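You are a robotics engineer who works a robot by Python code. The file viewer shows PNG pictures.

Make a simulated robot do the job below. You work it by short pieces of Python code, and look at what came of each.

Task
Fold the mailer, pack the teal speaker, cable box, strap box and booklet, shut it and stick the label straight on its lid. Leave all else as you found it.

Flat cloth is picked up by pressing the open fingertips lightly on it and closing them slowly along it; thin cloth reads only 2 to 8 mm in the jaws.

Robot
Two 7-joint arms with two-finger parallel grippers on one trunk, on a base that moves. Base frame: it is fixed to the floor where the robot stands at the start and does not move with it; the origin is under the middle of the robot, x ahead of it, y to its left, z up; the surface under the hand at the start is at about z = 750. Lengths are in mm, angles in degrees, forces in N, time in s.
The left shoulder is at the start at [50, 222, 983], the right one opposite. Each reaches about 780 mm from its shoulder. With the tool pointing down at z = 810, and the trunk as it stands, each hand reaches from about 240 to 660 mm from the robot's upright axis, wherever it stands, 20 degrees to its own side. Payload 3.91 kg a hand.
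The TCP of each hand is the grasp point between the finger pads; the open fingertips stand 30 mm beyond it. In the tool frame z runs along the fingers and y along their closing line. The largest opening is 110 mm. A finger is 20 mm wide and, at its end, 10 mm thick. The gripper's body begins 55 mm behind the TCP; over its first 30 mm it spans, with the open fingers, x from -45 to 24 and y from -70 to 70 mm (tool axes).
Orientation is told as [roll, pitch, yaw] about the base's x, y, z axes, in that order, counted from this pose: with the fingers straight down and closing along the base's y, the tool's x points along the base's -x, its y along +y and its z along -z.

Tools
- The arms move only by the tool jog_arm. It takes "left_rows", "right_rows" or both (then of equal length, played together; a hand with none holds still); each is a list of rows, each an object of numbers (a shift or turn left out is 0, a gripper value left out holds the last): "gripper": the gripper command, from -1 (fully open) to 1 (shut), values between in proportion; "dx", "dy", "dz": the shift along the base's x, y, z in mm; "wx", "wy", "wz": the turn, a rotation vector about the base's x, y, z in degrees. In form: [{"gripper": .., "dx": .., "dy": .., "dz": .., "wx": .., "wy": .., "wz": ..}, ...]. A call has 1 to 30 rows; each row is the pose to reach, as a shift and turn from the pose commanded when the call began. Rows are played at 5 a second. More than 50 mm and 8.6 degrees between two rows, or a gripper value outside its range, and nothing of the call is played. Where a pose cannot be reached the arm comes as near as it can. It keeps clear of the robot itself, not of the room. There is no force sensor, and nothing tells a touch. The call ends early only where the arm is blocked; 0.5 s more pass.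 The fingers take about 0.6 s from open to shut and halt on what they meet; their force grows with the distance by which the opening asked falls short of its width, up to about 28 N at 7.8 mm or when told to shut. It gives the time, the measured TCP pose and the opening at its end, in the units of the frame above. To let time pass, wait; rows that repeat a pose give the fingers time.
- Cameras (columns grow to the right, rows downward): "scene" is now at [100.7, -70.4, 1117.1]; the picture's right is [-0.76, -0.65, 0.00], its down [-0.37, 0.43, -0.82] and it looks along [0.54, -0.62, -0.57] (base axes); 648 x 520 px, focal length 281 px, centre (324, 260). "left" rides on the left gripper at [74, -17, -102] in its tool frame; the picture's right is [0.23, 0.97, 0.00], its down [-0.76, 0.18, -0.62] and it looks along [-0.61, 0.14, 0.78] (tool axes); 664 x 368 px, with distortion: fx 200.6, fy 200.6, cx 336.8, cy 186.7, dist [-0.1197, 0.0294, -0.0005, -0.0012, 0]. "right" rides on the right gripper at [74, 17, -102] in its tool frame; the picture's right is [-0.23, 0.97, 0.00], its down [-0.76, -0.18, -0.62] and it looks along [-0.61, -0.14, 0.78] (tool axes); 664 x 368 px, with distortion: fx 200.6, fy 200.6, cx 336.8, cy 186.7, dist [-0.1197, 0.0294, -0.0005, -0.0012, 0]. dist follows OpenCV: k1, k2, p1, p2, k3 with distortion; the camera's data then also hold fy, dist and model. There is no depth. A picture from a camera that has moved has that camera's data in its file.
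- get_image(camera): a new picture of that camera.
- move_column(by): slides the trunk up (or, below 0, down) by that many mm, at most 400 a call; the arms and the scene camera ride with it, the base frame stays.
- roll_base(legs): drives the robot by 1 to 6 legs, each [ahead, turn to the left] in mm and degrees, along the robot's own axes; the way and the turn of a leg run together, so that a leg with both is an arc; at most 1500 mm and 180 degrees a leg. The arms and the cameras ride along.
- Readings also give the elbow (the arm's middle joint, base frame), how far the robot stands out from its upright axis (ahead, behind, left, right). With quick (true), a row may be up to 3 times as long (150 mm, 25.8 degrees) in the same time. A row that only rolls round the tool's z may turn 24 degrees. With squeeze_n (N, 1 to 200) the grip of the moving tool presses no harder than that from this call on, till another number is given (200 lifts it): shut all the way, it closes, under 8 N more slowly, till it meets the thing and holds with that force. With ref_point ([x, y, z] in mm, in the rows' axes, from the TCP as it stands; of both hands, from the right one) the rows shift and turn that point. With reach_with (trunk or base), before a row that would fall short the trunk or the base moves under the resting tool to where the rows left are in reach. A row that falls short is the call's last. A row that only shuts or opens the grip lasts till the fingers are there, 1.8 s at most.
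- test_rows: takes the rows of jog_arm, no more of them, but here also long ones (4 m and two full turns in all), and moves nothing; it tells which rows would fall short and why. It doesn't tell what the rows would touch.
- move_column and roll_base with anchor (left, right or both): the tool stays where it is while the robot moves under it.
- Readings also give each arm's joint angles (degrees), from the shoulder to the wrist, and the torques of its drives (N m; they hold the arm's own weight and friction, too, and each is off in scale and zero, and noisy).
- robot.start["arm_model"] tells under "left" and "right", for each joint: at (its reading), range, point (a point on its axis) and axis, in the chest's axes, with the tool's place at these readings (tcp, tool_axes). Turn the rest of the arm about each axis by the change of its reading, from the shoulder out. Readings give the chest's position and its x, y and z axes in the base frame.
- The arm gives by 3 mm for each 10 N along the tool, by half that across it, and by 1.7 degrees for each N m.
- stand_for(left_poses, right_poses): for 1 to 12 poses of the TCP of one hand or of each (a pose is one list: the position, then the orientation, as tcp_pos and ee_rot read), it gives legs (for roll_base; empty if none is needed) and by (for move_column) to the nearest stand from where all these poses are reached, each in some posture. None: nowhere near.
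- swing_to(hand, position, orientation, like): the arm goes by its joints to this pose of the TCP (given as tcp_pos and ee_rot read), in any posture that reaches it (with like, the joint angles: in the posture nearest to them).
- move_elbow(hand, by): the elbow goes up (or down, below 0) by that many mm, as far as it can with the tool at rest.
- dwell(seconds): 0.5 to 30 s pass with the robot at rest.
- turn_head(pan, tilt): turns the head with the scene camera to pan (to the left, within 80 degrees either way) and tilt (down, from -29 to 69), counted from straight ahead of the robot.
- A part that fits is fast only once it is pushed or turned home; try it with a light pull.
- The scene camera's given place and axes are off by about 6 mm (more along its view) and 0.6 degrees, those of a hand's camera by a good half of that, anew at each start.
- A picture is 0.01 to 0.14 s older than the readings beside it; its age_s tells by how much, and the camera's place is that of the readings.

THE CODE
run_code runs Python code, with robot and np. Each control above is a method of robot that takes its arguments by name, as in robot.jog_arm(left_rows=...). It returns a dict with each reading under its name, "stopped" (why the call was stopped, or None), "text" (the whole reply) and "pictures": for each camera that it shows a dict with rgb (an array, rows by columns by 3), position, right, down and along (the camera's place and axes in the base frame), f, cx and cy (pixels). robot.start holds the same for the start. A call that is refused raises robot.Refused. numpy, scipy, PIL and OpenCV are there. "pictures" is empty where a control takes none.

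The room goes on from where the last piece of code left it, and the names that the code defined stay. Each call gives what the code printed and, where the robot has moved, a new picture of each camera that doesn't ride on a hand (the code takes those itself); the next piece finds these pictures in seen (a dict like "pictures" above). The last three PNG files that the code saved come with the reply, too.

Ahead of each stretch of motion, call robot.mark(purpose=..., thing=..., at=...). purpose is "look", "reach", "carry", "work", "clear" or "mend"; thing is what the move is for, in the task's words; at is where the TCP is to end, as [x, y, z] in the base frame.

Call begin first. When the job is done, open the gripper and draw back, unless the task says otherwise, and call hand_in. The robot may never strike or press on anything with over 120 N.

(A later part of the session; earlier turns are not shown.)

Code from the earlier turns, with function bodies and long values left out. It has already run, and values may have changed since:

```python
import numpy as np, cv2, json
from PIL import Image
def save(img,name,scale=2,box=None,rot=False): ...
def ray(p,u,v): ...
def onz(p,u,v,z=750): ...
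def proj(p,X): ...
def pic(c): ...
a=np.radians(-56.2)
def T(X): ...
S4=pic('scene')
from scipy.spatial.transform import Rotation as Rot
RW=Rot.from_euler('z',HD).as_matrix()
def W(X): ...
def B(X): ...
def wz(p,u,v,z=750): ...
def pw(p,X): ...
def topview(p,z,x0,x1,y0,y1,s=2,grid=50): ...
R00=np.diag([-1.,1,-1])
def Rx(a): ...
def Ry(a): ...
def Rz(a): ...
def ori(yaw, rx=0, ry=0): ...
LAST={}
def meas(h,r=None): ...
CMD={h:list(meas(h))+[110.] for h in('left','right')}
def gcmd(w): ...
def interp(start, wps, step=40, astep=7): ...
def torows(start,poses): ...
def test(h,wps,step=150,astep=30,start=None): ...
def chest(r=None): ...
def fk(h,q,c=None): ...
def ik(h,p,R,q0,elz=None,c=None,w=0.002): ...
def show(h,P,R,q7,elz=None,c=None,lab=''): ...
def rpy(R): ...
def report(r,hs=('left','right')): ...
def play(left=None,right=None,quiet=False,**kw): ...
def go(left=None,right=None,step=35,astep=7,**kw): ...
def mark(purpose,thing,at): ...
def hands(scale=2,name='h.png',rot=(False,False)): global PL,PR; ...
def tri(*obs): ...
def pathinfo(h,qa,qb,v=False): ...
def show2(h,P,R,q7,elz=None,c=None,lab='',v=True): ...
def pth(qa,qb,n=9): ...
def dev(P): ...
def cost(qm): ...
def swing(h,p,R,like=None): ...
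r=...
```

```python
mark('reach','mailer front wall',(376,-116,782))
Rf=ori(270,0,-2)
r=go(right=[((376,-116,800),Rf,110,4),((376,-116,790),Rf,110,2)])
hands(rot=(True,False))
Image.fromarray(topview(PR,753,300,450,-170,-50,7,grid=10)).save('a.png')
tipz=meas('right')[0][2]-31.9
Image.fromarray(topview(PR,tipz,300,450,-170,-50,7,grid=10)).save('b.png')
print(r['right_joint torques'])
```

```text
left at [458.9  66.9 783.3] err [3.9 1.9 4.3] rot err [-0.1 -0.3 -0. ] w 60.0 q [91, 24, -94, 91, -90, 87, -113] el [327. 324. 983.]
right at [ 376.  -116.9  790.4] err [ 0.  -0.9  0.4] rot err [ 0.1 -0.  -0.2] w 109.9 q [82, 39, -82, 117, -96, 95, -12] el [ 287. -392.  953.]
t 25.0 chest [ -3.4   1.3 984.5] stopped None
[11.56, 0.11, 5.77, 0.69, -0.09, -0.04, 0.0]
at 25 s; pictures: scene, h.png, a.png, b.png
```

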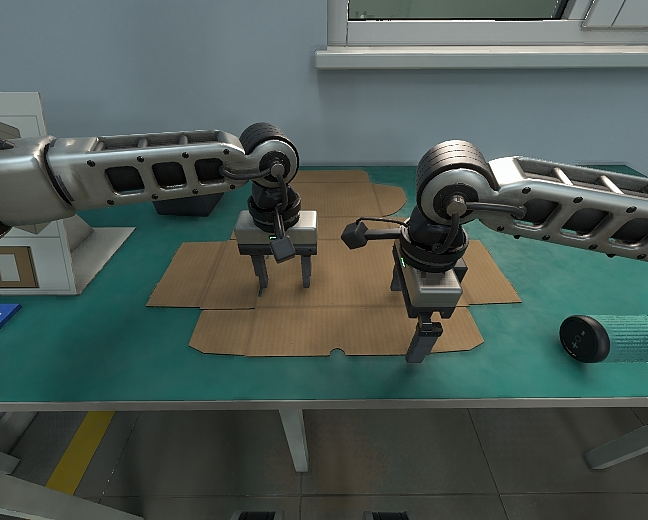

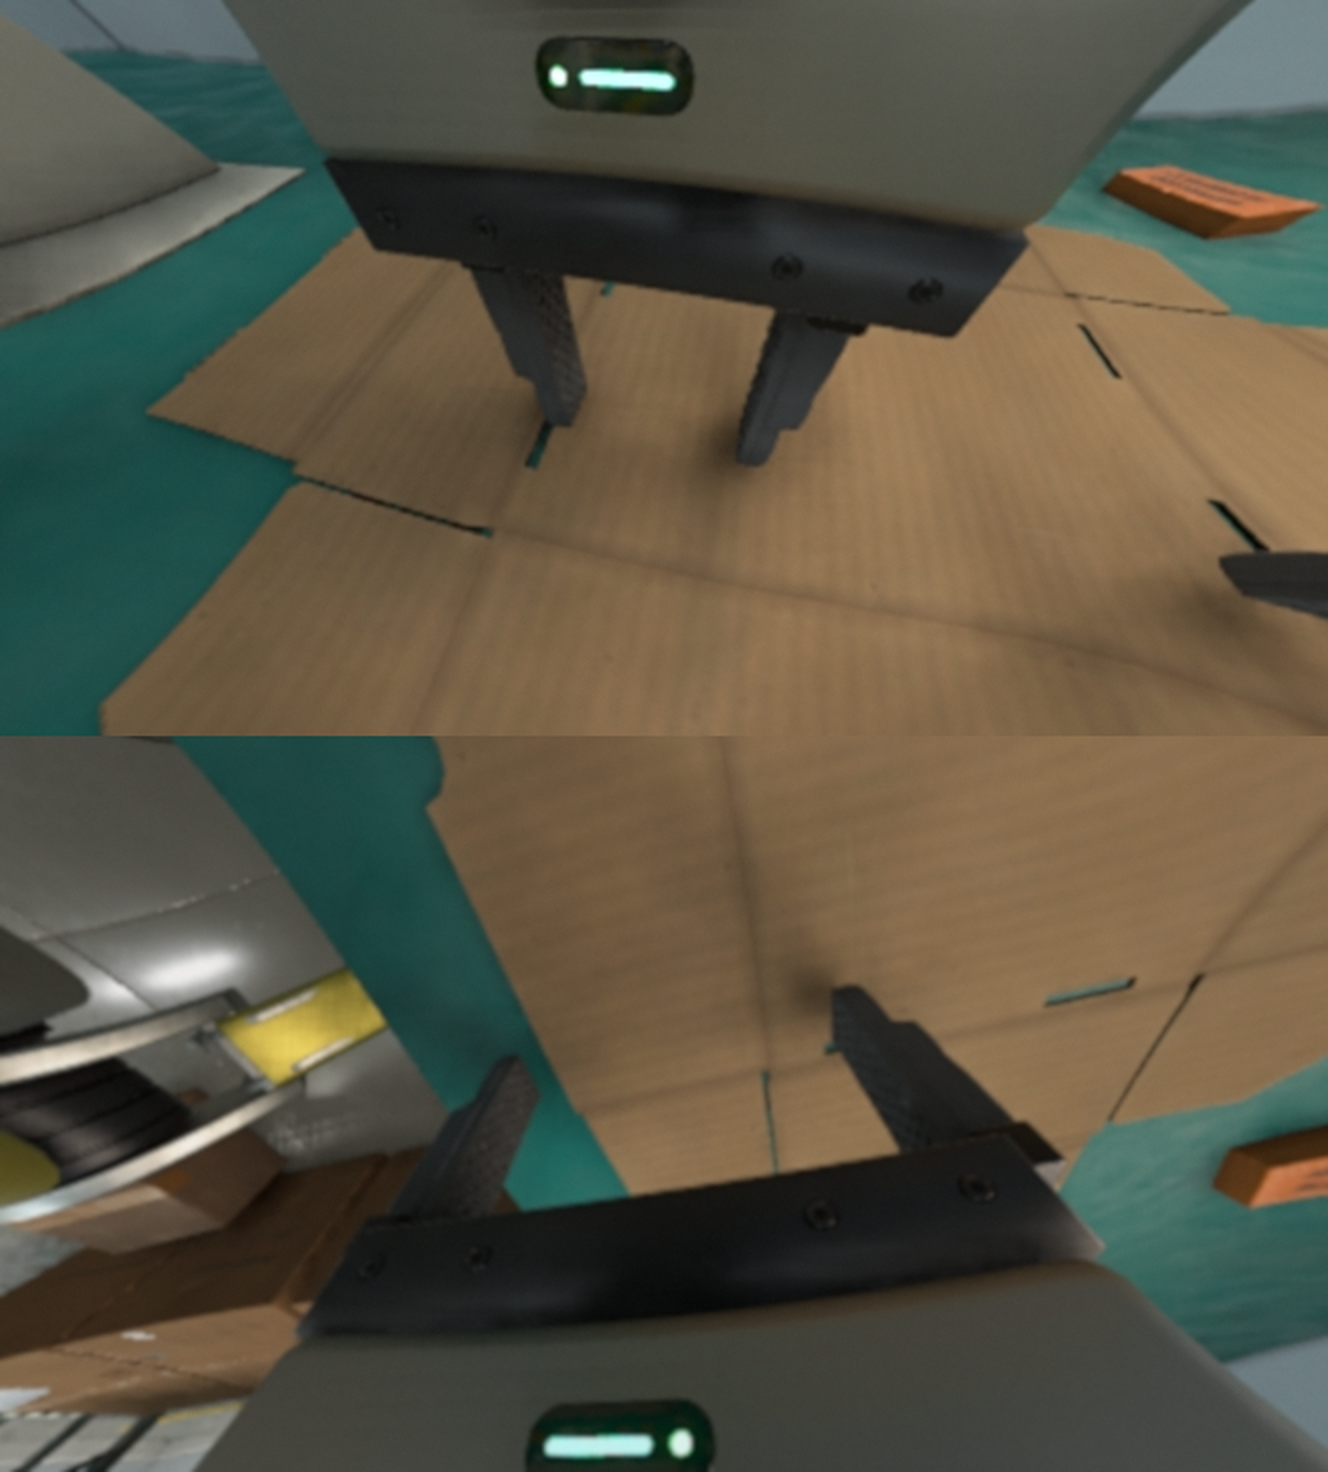

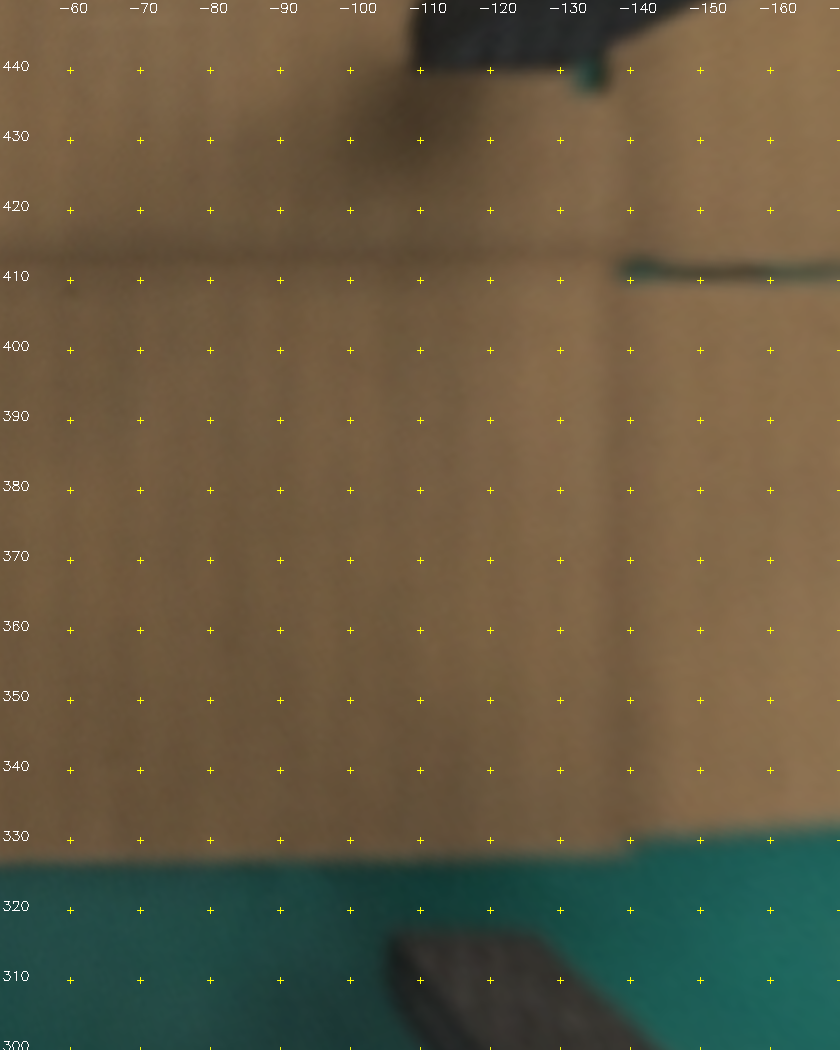

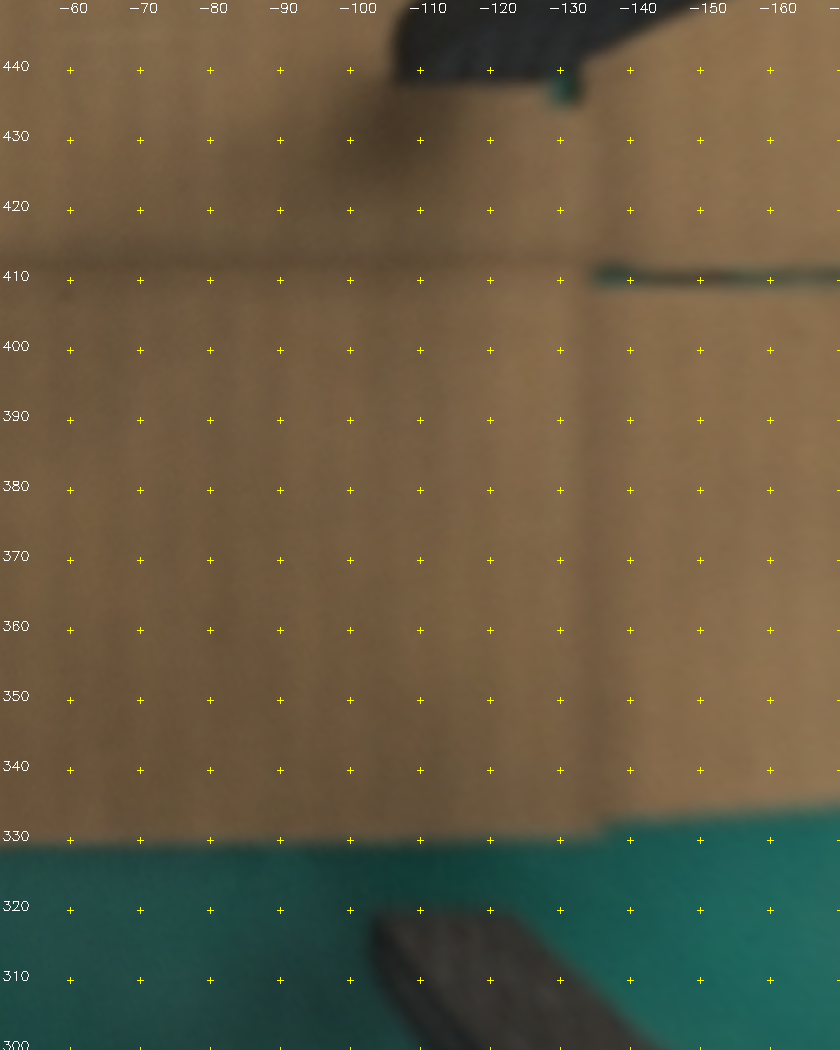

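```python
R6=PR; r6=r
r=go(right=[((376,-116,781),Rf,110,3)])
print(r['right_joint torques'])
```

```text
left at [458.9  66.9 783.4] err [3.9 1.9 4.4] rot err [-0.1 -0.3 -0. ] w 60.0 q [91, 24, -94, 91, -90, 87, -113] el [327. 324. 983.]
right at [ 376.1 -116.2  782.2] err [ 0.1 -0.2  1.2] rot err [ 0.2 -0.  -0.2] w 109.8 q [81, 39, -83, 117, -97, 94, -12] el [ 288. -391.  952.]
t 25.9 chest [ -3.4   1.3 984.6] stopped None
[10.53, 0.44, 4.97, 0.53, -0.07, 0.12, -0.1]
at 26 s; pictures: scene
```

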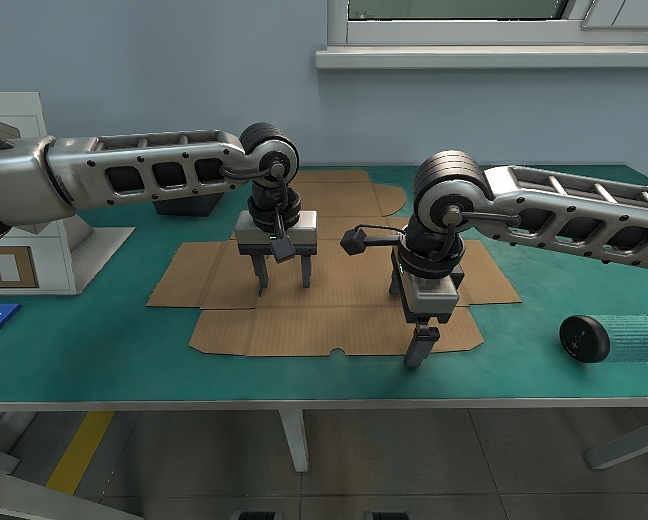

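```python
mark('work','mailer front wall',(376,-116,797))
p=CMD['right'][0]
r=play(right=[(p,Rf,40.)]*3,squeeze_n=4)
print(r['right_joint torques'],r['left_joint torques'])
hands(rot=(True,False))
```

```text
left at [458.5  67.1 783.3] err [3.5 2.1 4.3] rot err [-0.1 -0.3 -0. ] w 59.9 q [91, 24, -94, 91, -90, 87, -112] el [327. 324. 983.]
right at [ 373.6 -114.9  781.8] err [-2.4  1.1  0.8] rot err [-0.1  0.3  0.4] w 91.9 q [81, 39, -83, 117, -97, 94, -13] el [ 288. -391.  952.]
t 31.4 chest [ -3.8   1.3 984.5] stopped None
[11.92, 0.47, 5.79, -0.75, -1.24, -0.36, 0.01] [8.67, -1.86, 3.07, 0.75, 1.4, 0.5, 0.0]
at 32 s; pictures: scene, h.png
```

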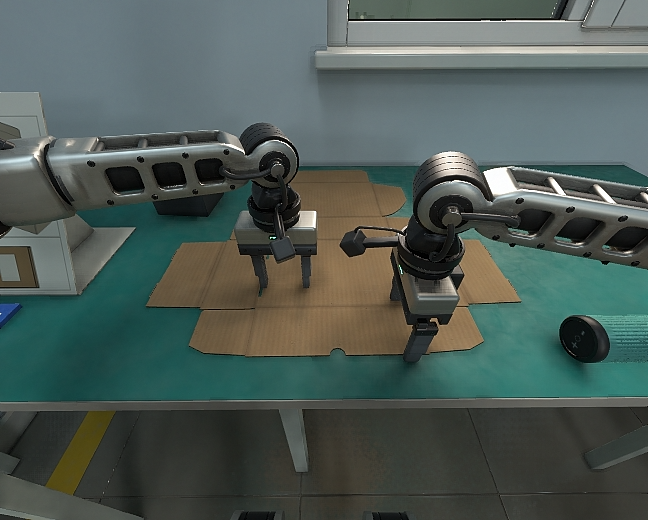

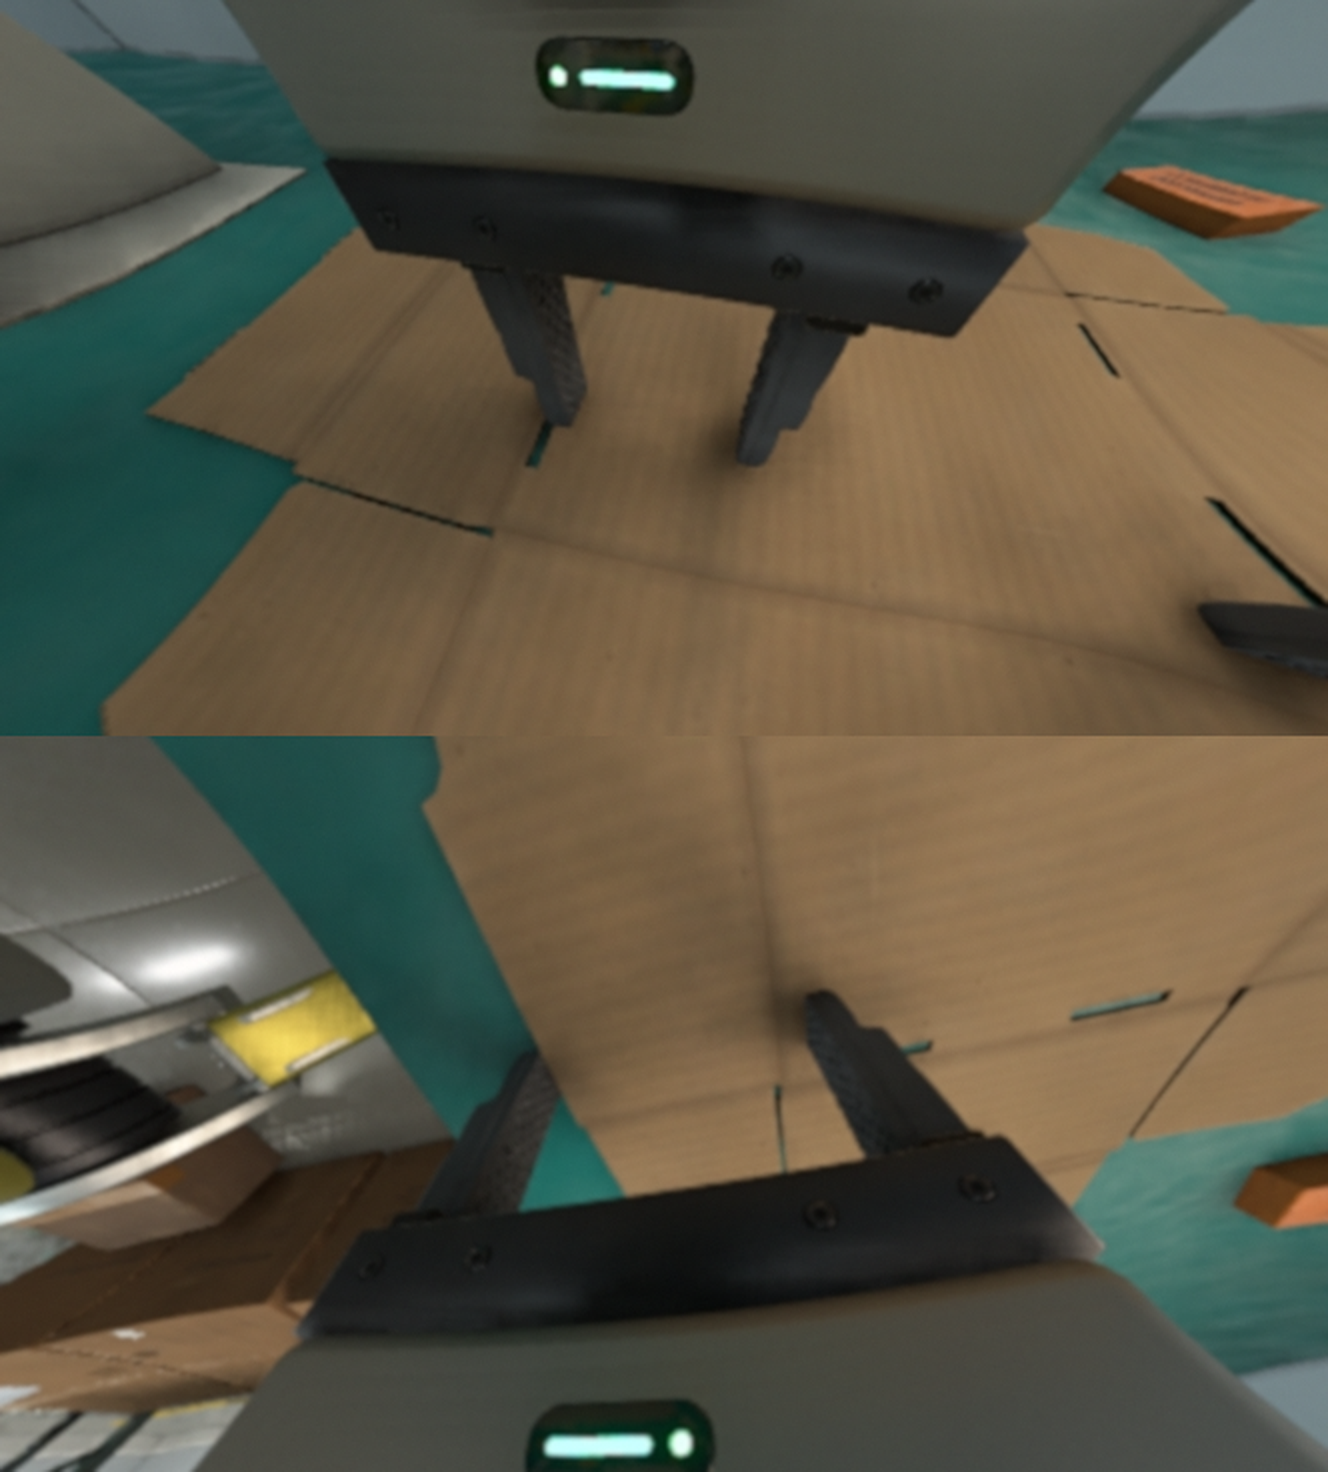

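```python
r=go(right=[((376,-116,785),None,None,2),((376,-116,798),None,None,3)])
print(r['right_joint torques'],r['left_joint torques'])
hands(rot=(True,False))
```

```text
left at [456.1  67.  782.4] err [1.1 2.  3.4] rot err [ 0.1 -0.3  0.2] w 60.2 q [91, 24, -94, 91, -89, 87, -112] el [329. 324. 988.]
right at [ 376.9 -116.3  799.3] err [ 0.9 -0.3  1.3] rot err [ 0.1 -0.  -0.3] w 76.5 q [83, 39, -81, 117, -95, 96, -12] el [ 289. -392.  959.]
t 35.8 chest [ -3.5   1.4 984.5] stopped None
[11.99, -0.35, 5.5, 0.86, -0.12, 0.1, 0.01] [8.81, -1.94, 3.12, 0.58, 1.14, 0.15, -0.08]
at 37 s; pictures: scene, h.png
```

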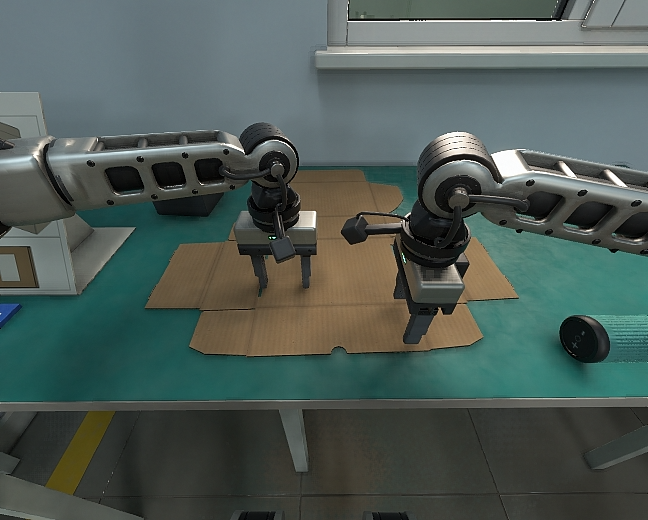

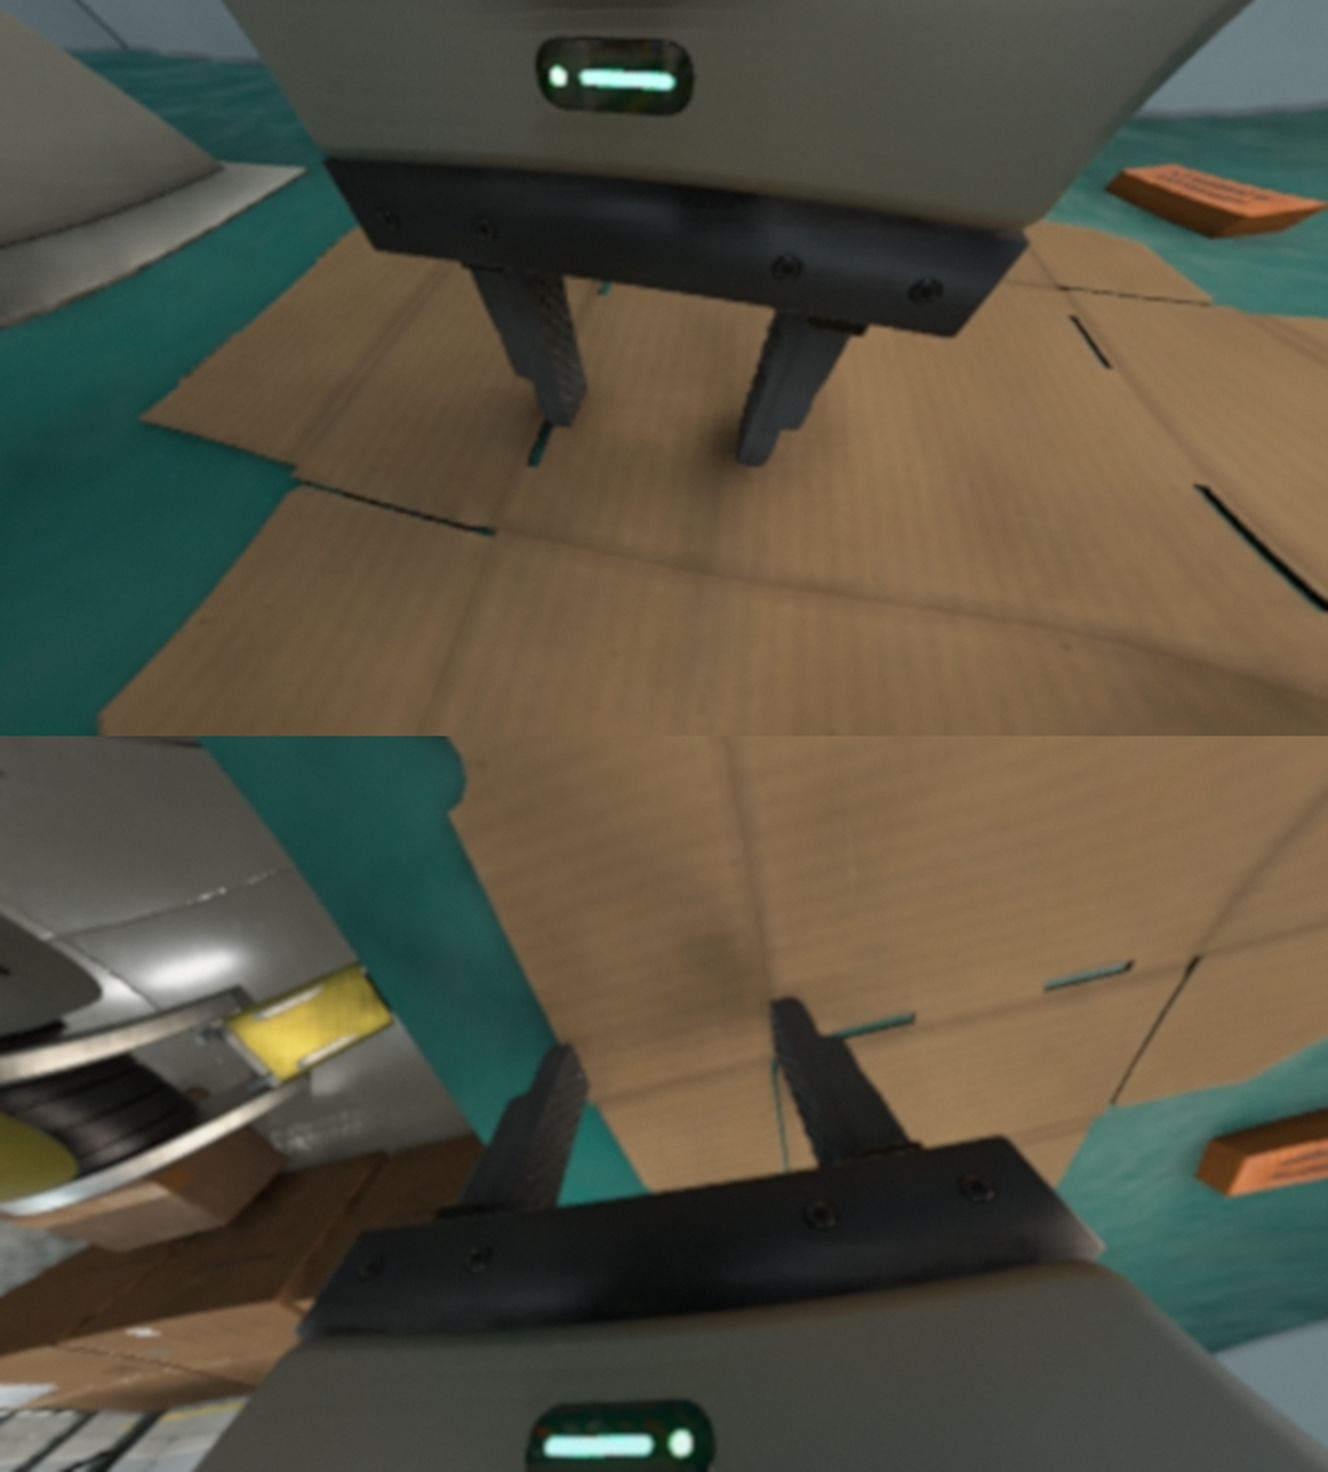

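```python
r=robot.get_image(camera='right'); print(r.get('right_gripper_width'),r['clock'])
R7=r['pictures']['right']
a=np.array(Image.fromarray(R6['rgb']).crop((230,110,480,200)).resize((1500,540),Image.BICUBIC))
b=np.array(Image.fromarray(R7['rgb']).crop((230,110,480,200)).resize((1500,540),Image.BICUBIC))
def toolpts(h,r,pts):
    p,R=meas(h,r); return np.array([p+R@np.array(x,float) for x in pts])
for im,P,rr in((a,R6,r6),(b,R7,r)):
    w=rr['right_gripper_width']/2
    uv=pw(P,toolpts('right',rr,[(sx*10,sy*ww,30) for sx in(-1,1) for sy in(-1,1) for ww in (w,w+10)]))
    for u,v in uv: cv2.circle(im,(int((u+0.5-230)*6),int((v+0.5-110)*6)),3,(255,0,0),-1)
Image.fromarray((np.vstack([a,b])/255.)**0.6*255 .__int__() if False else ((np.vstack([a,b])/255.)**0.6*255).astype(np.uint8)).save('a.png')
save(((S4['rgb']/255.)**0.6*255).astype(np.uint8),'b.png',7,(235,70,435,200))
Image.fromarray(topview(R7,753.3,300,620,-240,0,3.5,grid=20)).save('c.png')
```

```text
Traceback (most recent call last):
  File "code31", line 2, in <module>
    r=robot.get_image(camera='right'); print(r.get('right_gripper_width'),r['clock'])
                                                                          ~^^^^^^^^^
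KeyError: 'clock'
at 38 s; pictures: none, as the robot has not moved
```

```python
print(r.keys(), r['text'][:300])
R7=PR; r=LAST['r']
a=np.array(Image.fromarray(R6['rgb']).crop((230,110,480,200)).resize((1500,540),Image.BICUBIC))
b=np.array(Image.fromarray(R7['rgb']).crop((230,110,480,200)).resize((1500,540),Image.BICUBIC))
def toolpts(h,r,pts):
    p,R=meas(h,r); return np.array([p+R@np.array(x,float) for x in pts])
for im,P,rr in((a,R6,r6),(b,R7,r)):
    w=rr['right_gripper_width']/2
    uv=pw(P,toolpts('right',rr,[(sx*10,sy*ww,30) for sx in(-1,1) for sy in(-1,1) for ww in (w,w+10)]))
    for u,v in uv: cv2.circle(im,(int((u+0.5-230)*6),int((v+0.5-110)*6)),3,(255,0,0),-1)
def gam(x,g=0.6): return ((x/255.)**g*255).astype(np.uint8)
Image.fromarray(gam(np.vstack([a,b]))).save('a.png')
save(gam(S4['rgb']),'b.png',7,(235,70,435,200))
Image.fromarray(topview(R7,753.3,300,620,-240,0,3.5,grid=20)).save('c.png')
```

```text
dict_keys(['stopped', 'text', 'taken', 'pictures']) taken
at 38 s; pictures: a.png, b.png, c.png
```

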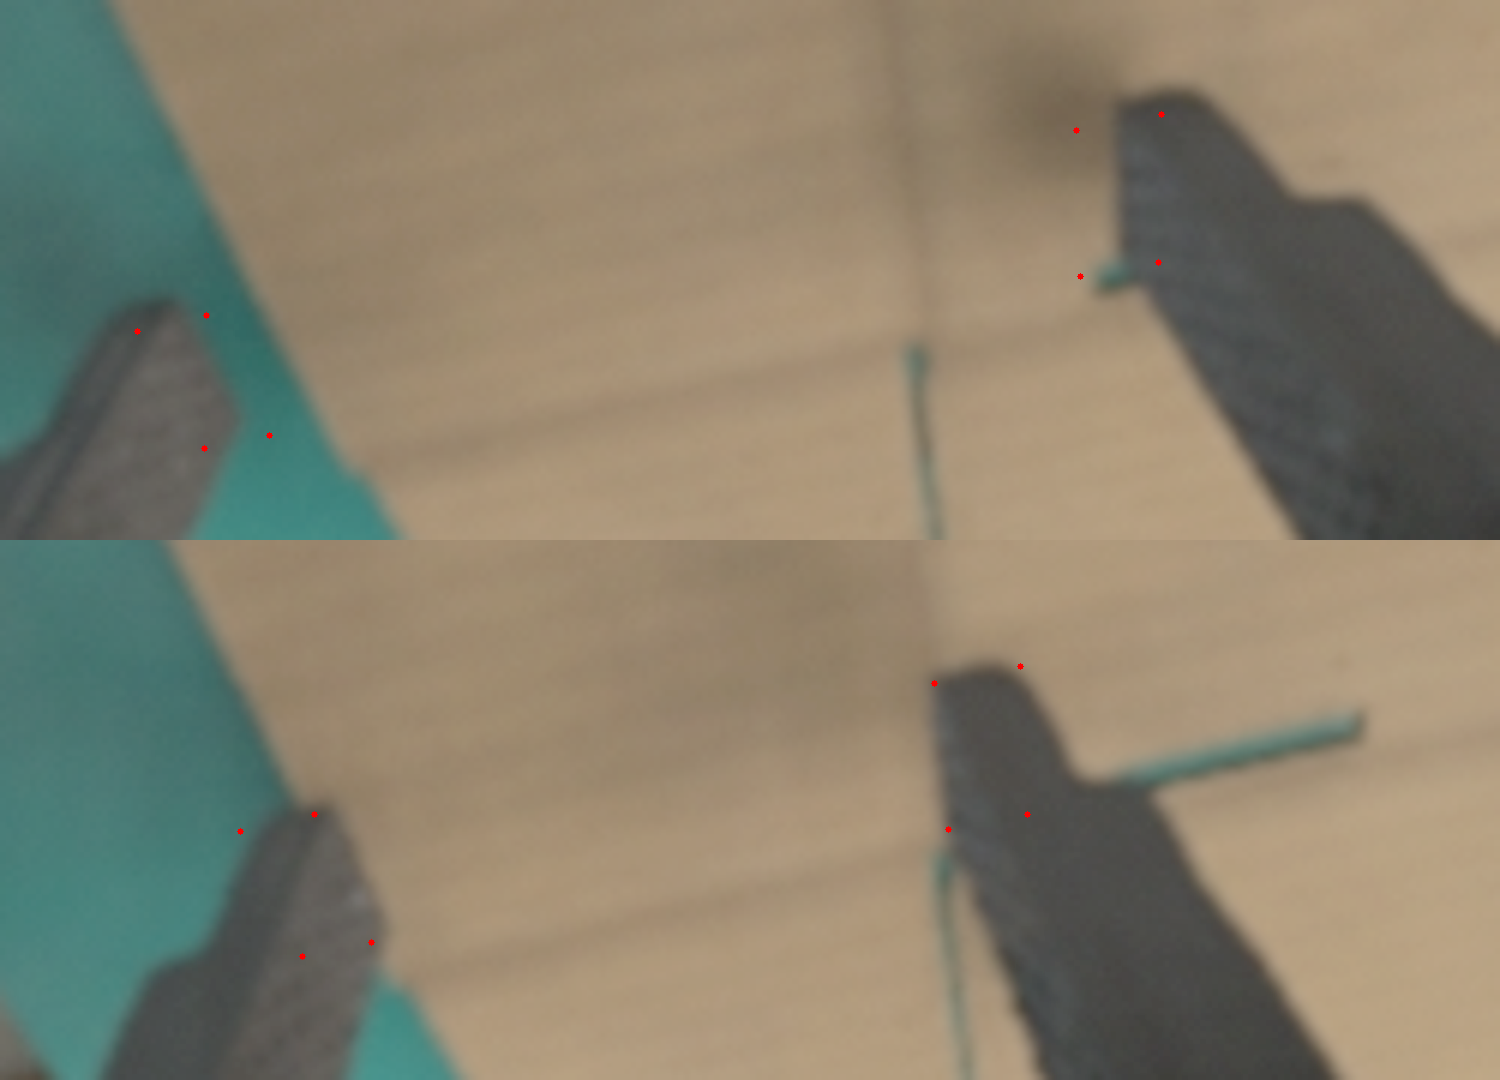

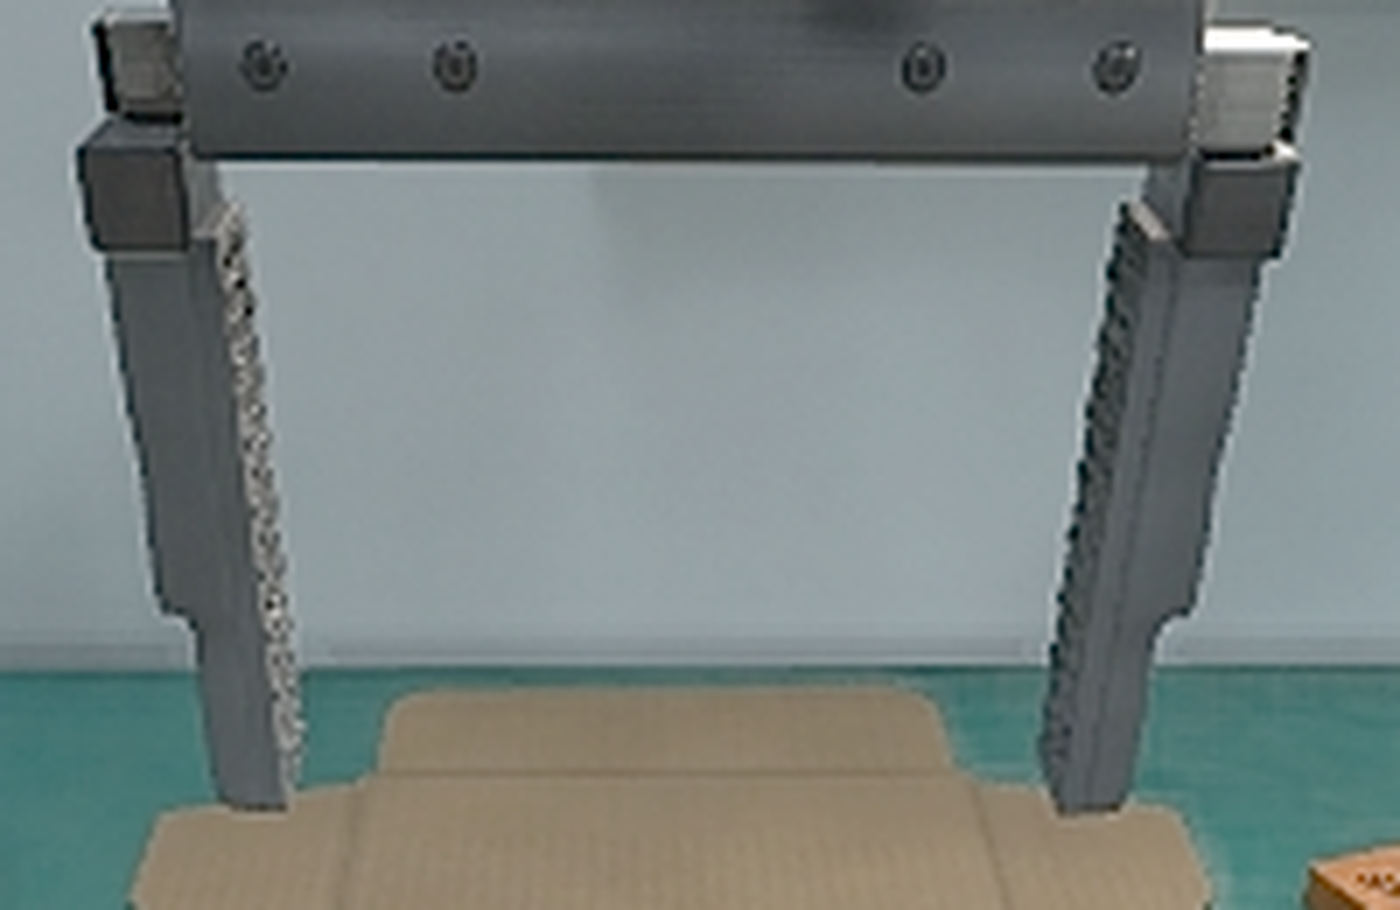

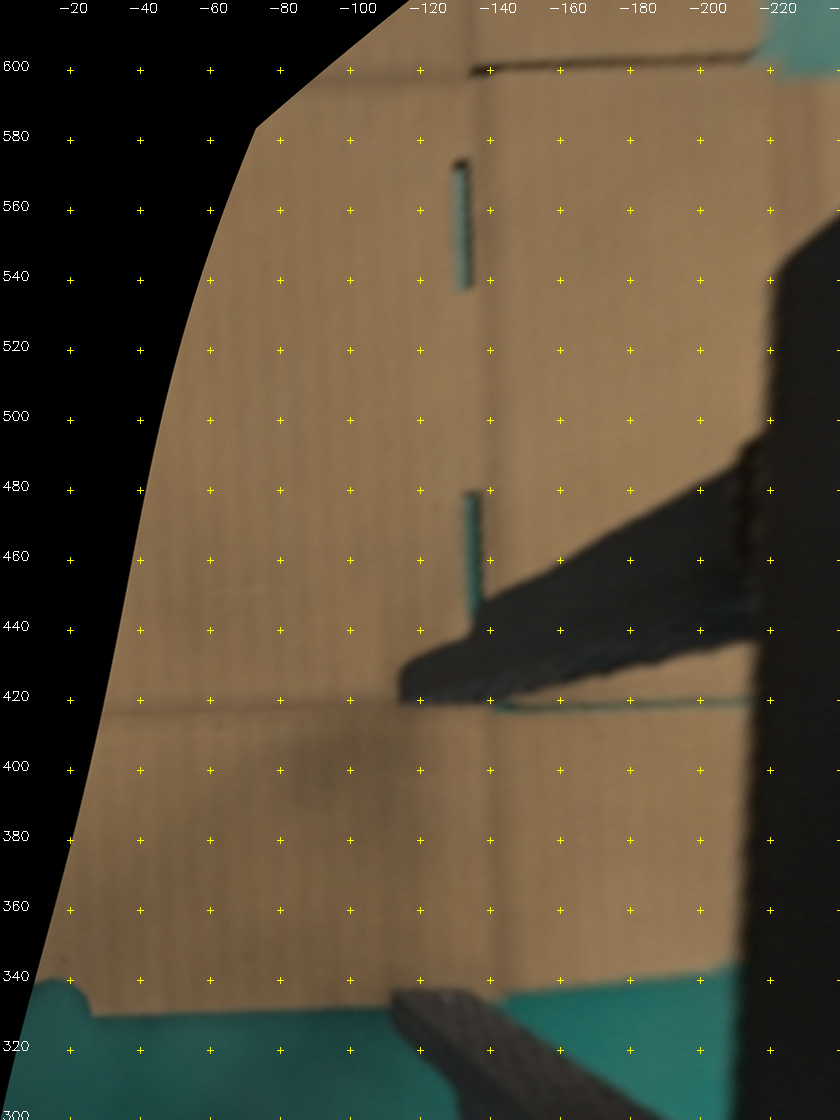

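```python
mark('mend','mailer front wall',(380,-122,781))
Rf=ori(271.6,0,-2)
CMD['right'][2]=60.
r=go(left=[((458,66,792),None,70,2),((500,35,792),None,110,3),((500,35,785),None,110,1),((500,35,775),None,110,3)],
     right=[((378,-120,797),Rf,110,3),((380,-122,790),Rf,110,2),((380,-122,781),Rf,110,3)],squeeze_n=200)
print(r['right_joint torques'],r['left_joint torques'])
hands(rot=(True,False))
Image.fromarray(topview(PR,753.3,300,450,-170,-50,7,grid=10)).save('a.png')
```

```text
left at [501.7  37.7 782.1] err [1.7 2.7 7.1] rot err [ 0.1 -0.2  0.2] w 109.8 q [90, 14, -93, 74, -89, 87, -120] el [341. 274. 985.]
right at [ 379.3 -121.7  781.5] err [-0.7  0.3  0.5] rot err [ 0.2  0.1 -0.1] w 110.1 q [81, 40, -82, 117, -97, 94, -16] el [ 287. -399.  949.]
t 40.0 chest [ -2.4   1.7 985. ] stopped None
[11.04, -0.25, 5.38, 0.25, -0.2, 0.01, -0.07] [7.49, -1.9, 1.78, -0.31, 0.31, -0.49, -0.02]
at 40 s; pictures: scene, h.png, a.png
```

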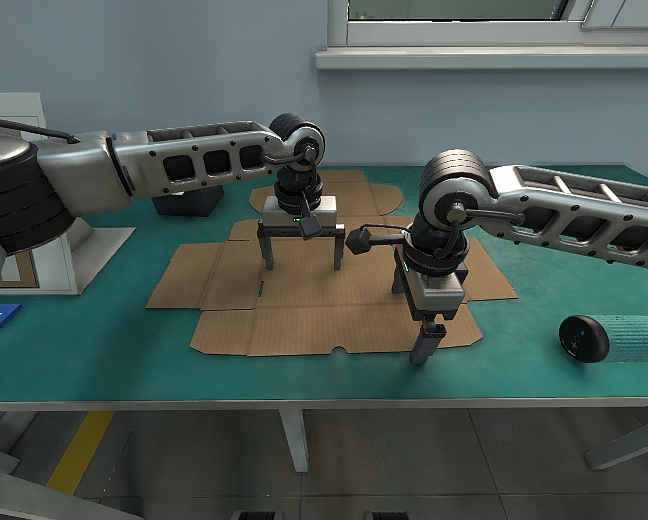

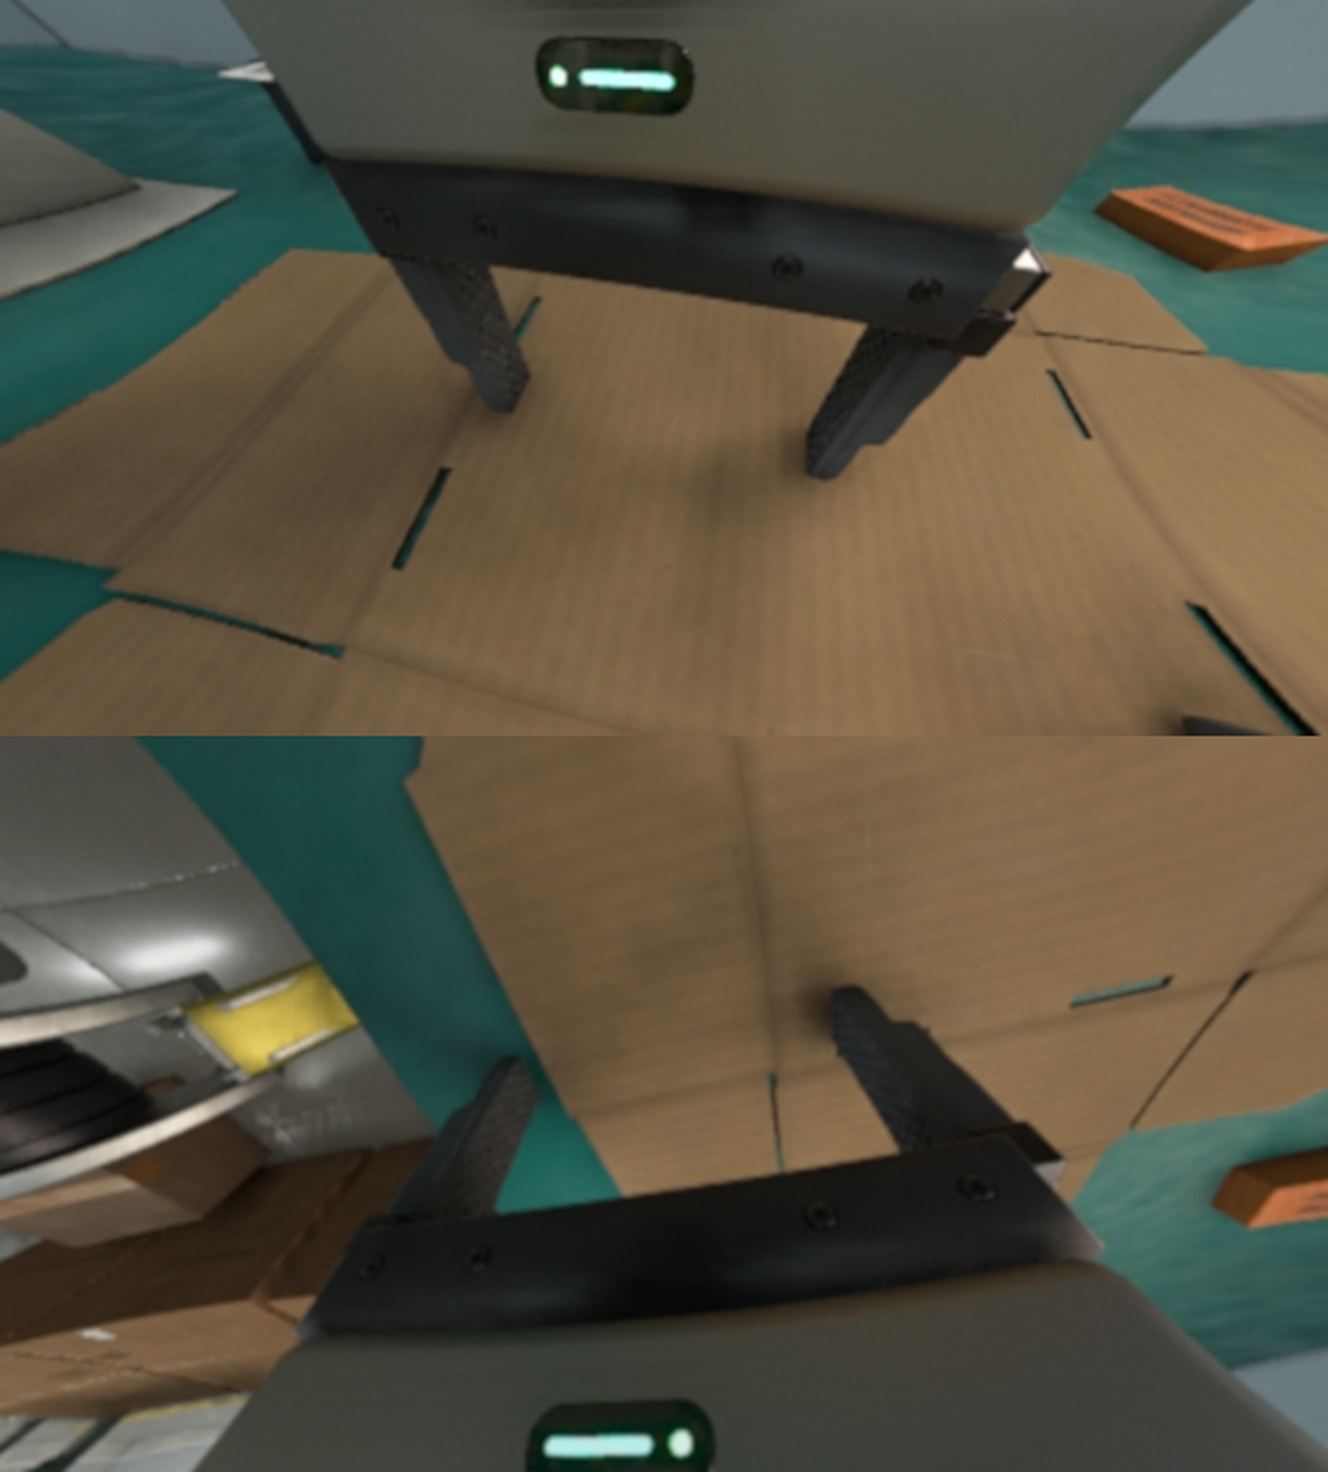

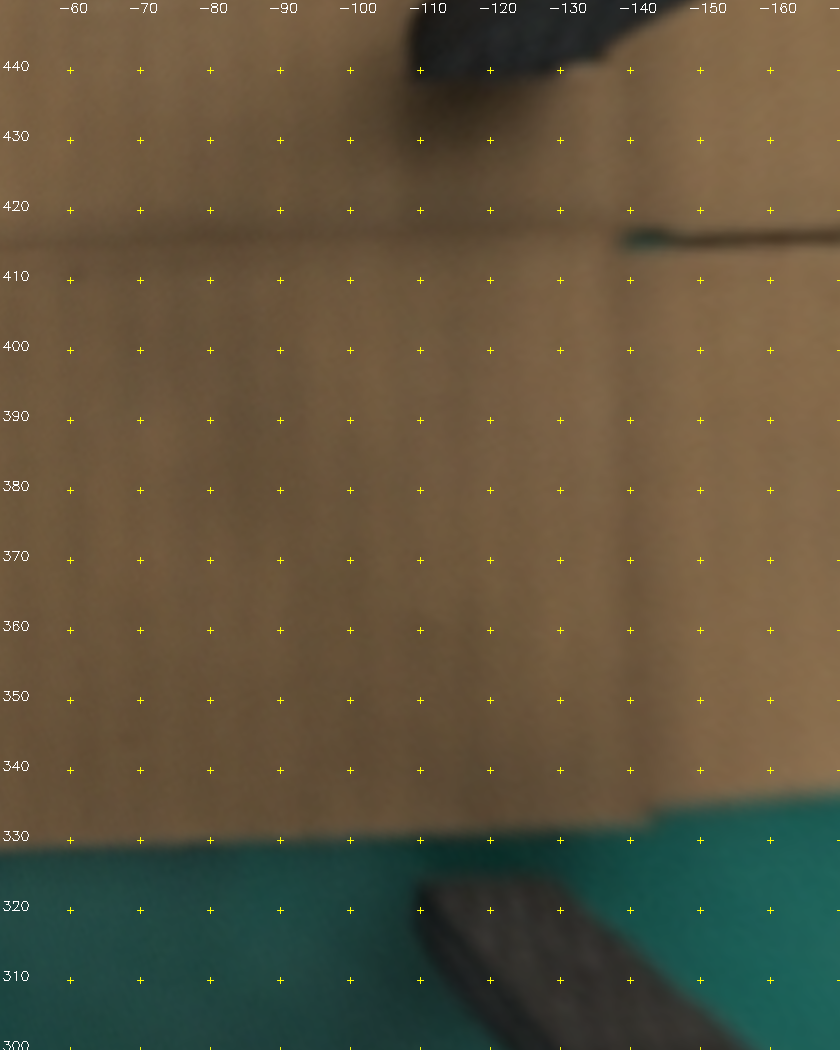

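```python
mark('work','mailer front wall',(425,-122,846))
x0=392.5
rows=[(np.array([385,-122,780.3]),Rf,110.),(np.array([390,-122,780.3]),Rf,110.),(np.array([x0,-122,780.3]),Rf,110.),(np.array([x0,-122,780.3]),Rf,110.)]
r=play(right=rows)
print(r['right_joint torques'],r['left_joint torques'])
rows=[]
for i,th in enumerate((9,18,27,36,44,50)):
    rows.append((np.array([x0+85*(1-np.cos(np.radians(th)))+min(i+1,3)*0.7,-122,781+85*np.sin(np.radians(th))]),Rf,110.))
r=play(right=rows)
print(r['right_joint torques'],r['left_joint torques'])
hands(rot=(True,False))
```

```text
left at [501.7  37.7 782.1] err [1.7 2.7 7.1] rot err [ 0.1 -0.3  0.2] w 109.8 q [90, 14, -93, 74, -89, 87, -120] el [341. 275. 983.]
right at [ 388.5 -122.5  782. ] err [-4.  -0.5  1.7] rot err [0.1 0.5 0.1] w 110.1 q [81, 39, -82, 114, -97, 94, -18] el [ 287. -394.  954.]
t 40.9 chest [ -2.9   1.6 984.7] stopped None
[13.02, 0.27, 6.57, -1.98, -1.87, -0.78, -0.07] [7.55, -2.16, 2.08, -0.17, 0.61, -0.29, -0.03]
left at [501.5  37.5 782.7] err [1.5 2.5 7.7] rot err [ 0.  -0.3  0.6] w 109.7 q [90, 14, -93, 74, -89, 87, -119] el [341. 280. 985.]
right at [ 423.2 -123.2  846.7] err [-1.7 -1.2  0.6] rot err [0.1 0.7 0.3] w 110.1 q [88, 36, -78, 105, -90, 101, -23] el [ 301. -380.  980.]
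t 42.6 chest [ -2.4   1.4 984.7] stopped None
[13.85, -0.56, 6.66, -0.84, -1.15, -0.97, 0.2] [7.46, -1.59, 1.7, 0.46, 0.79, 0.17, -0.31]
at 43 s; pictures: scene, h.png
```

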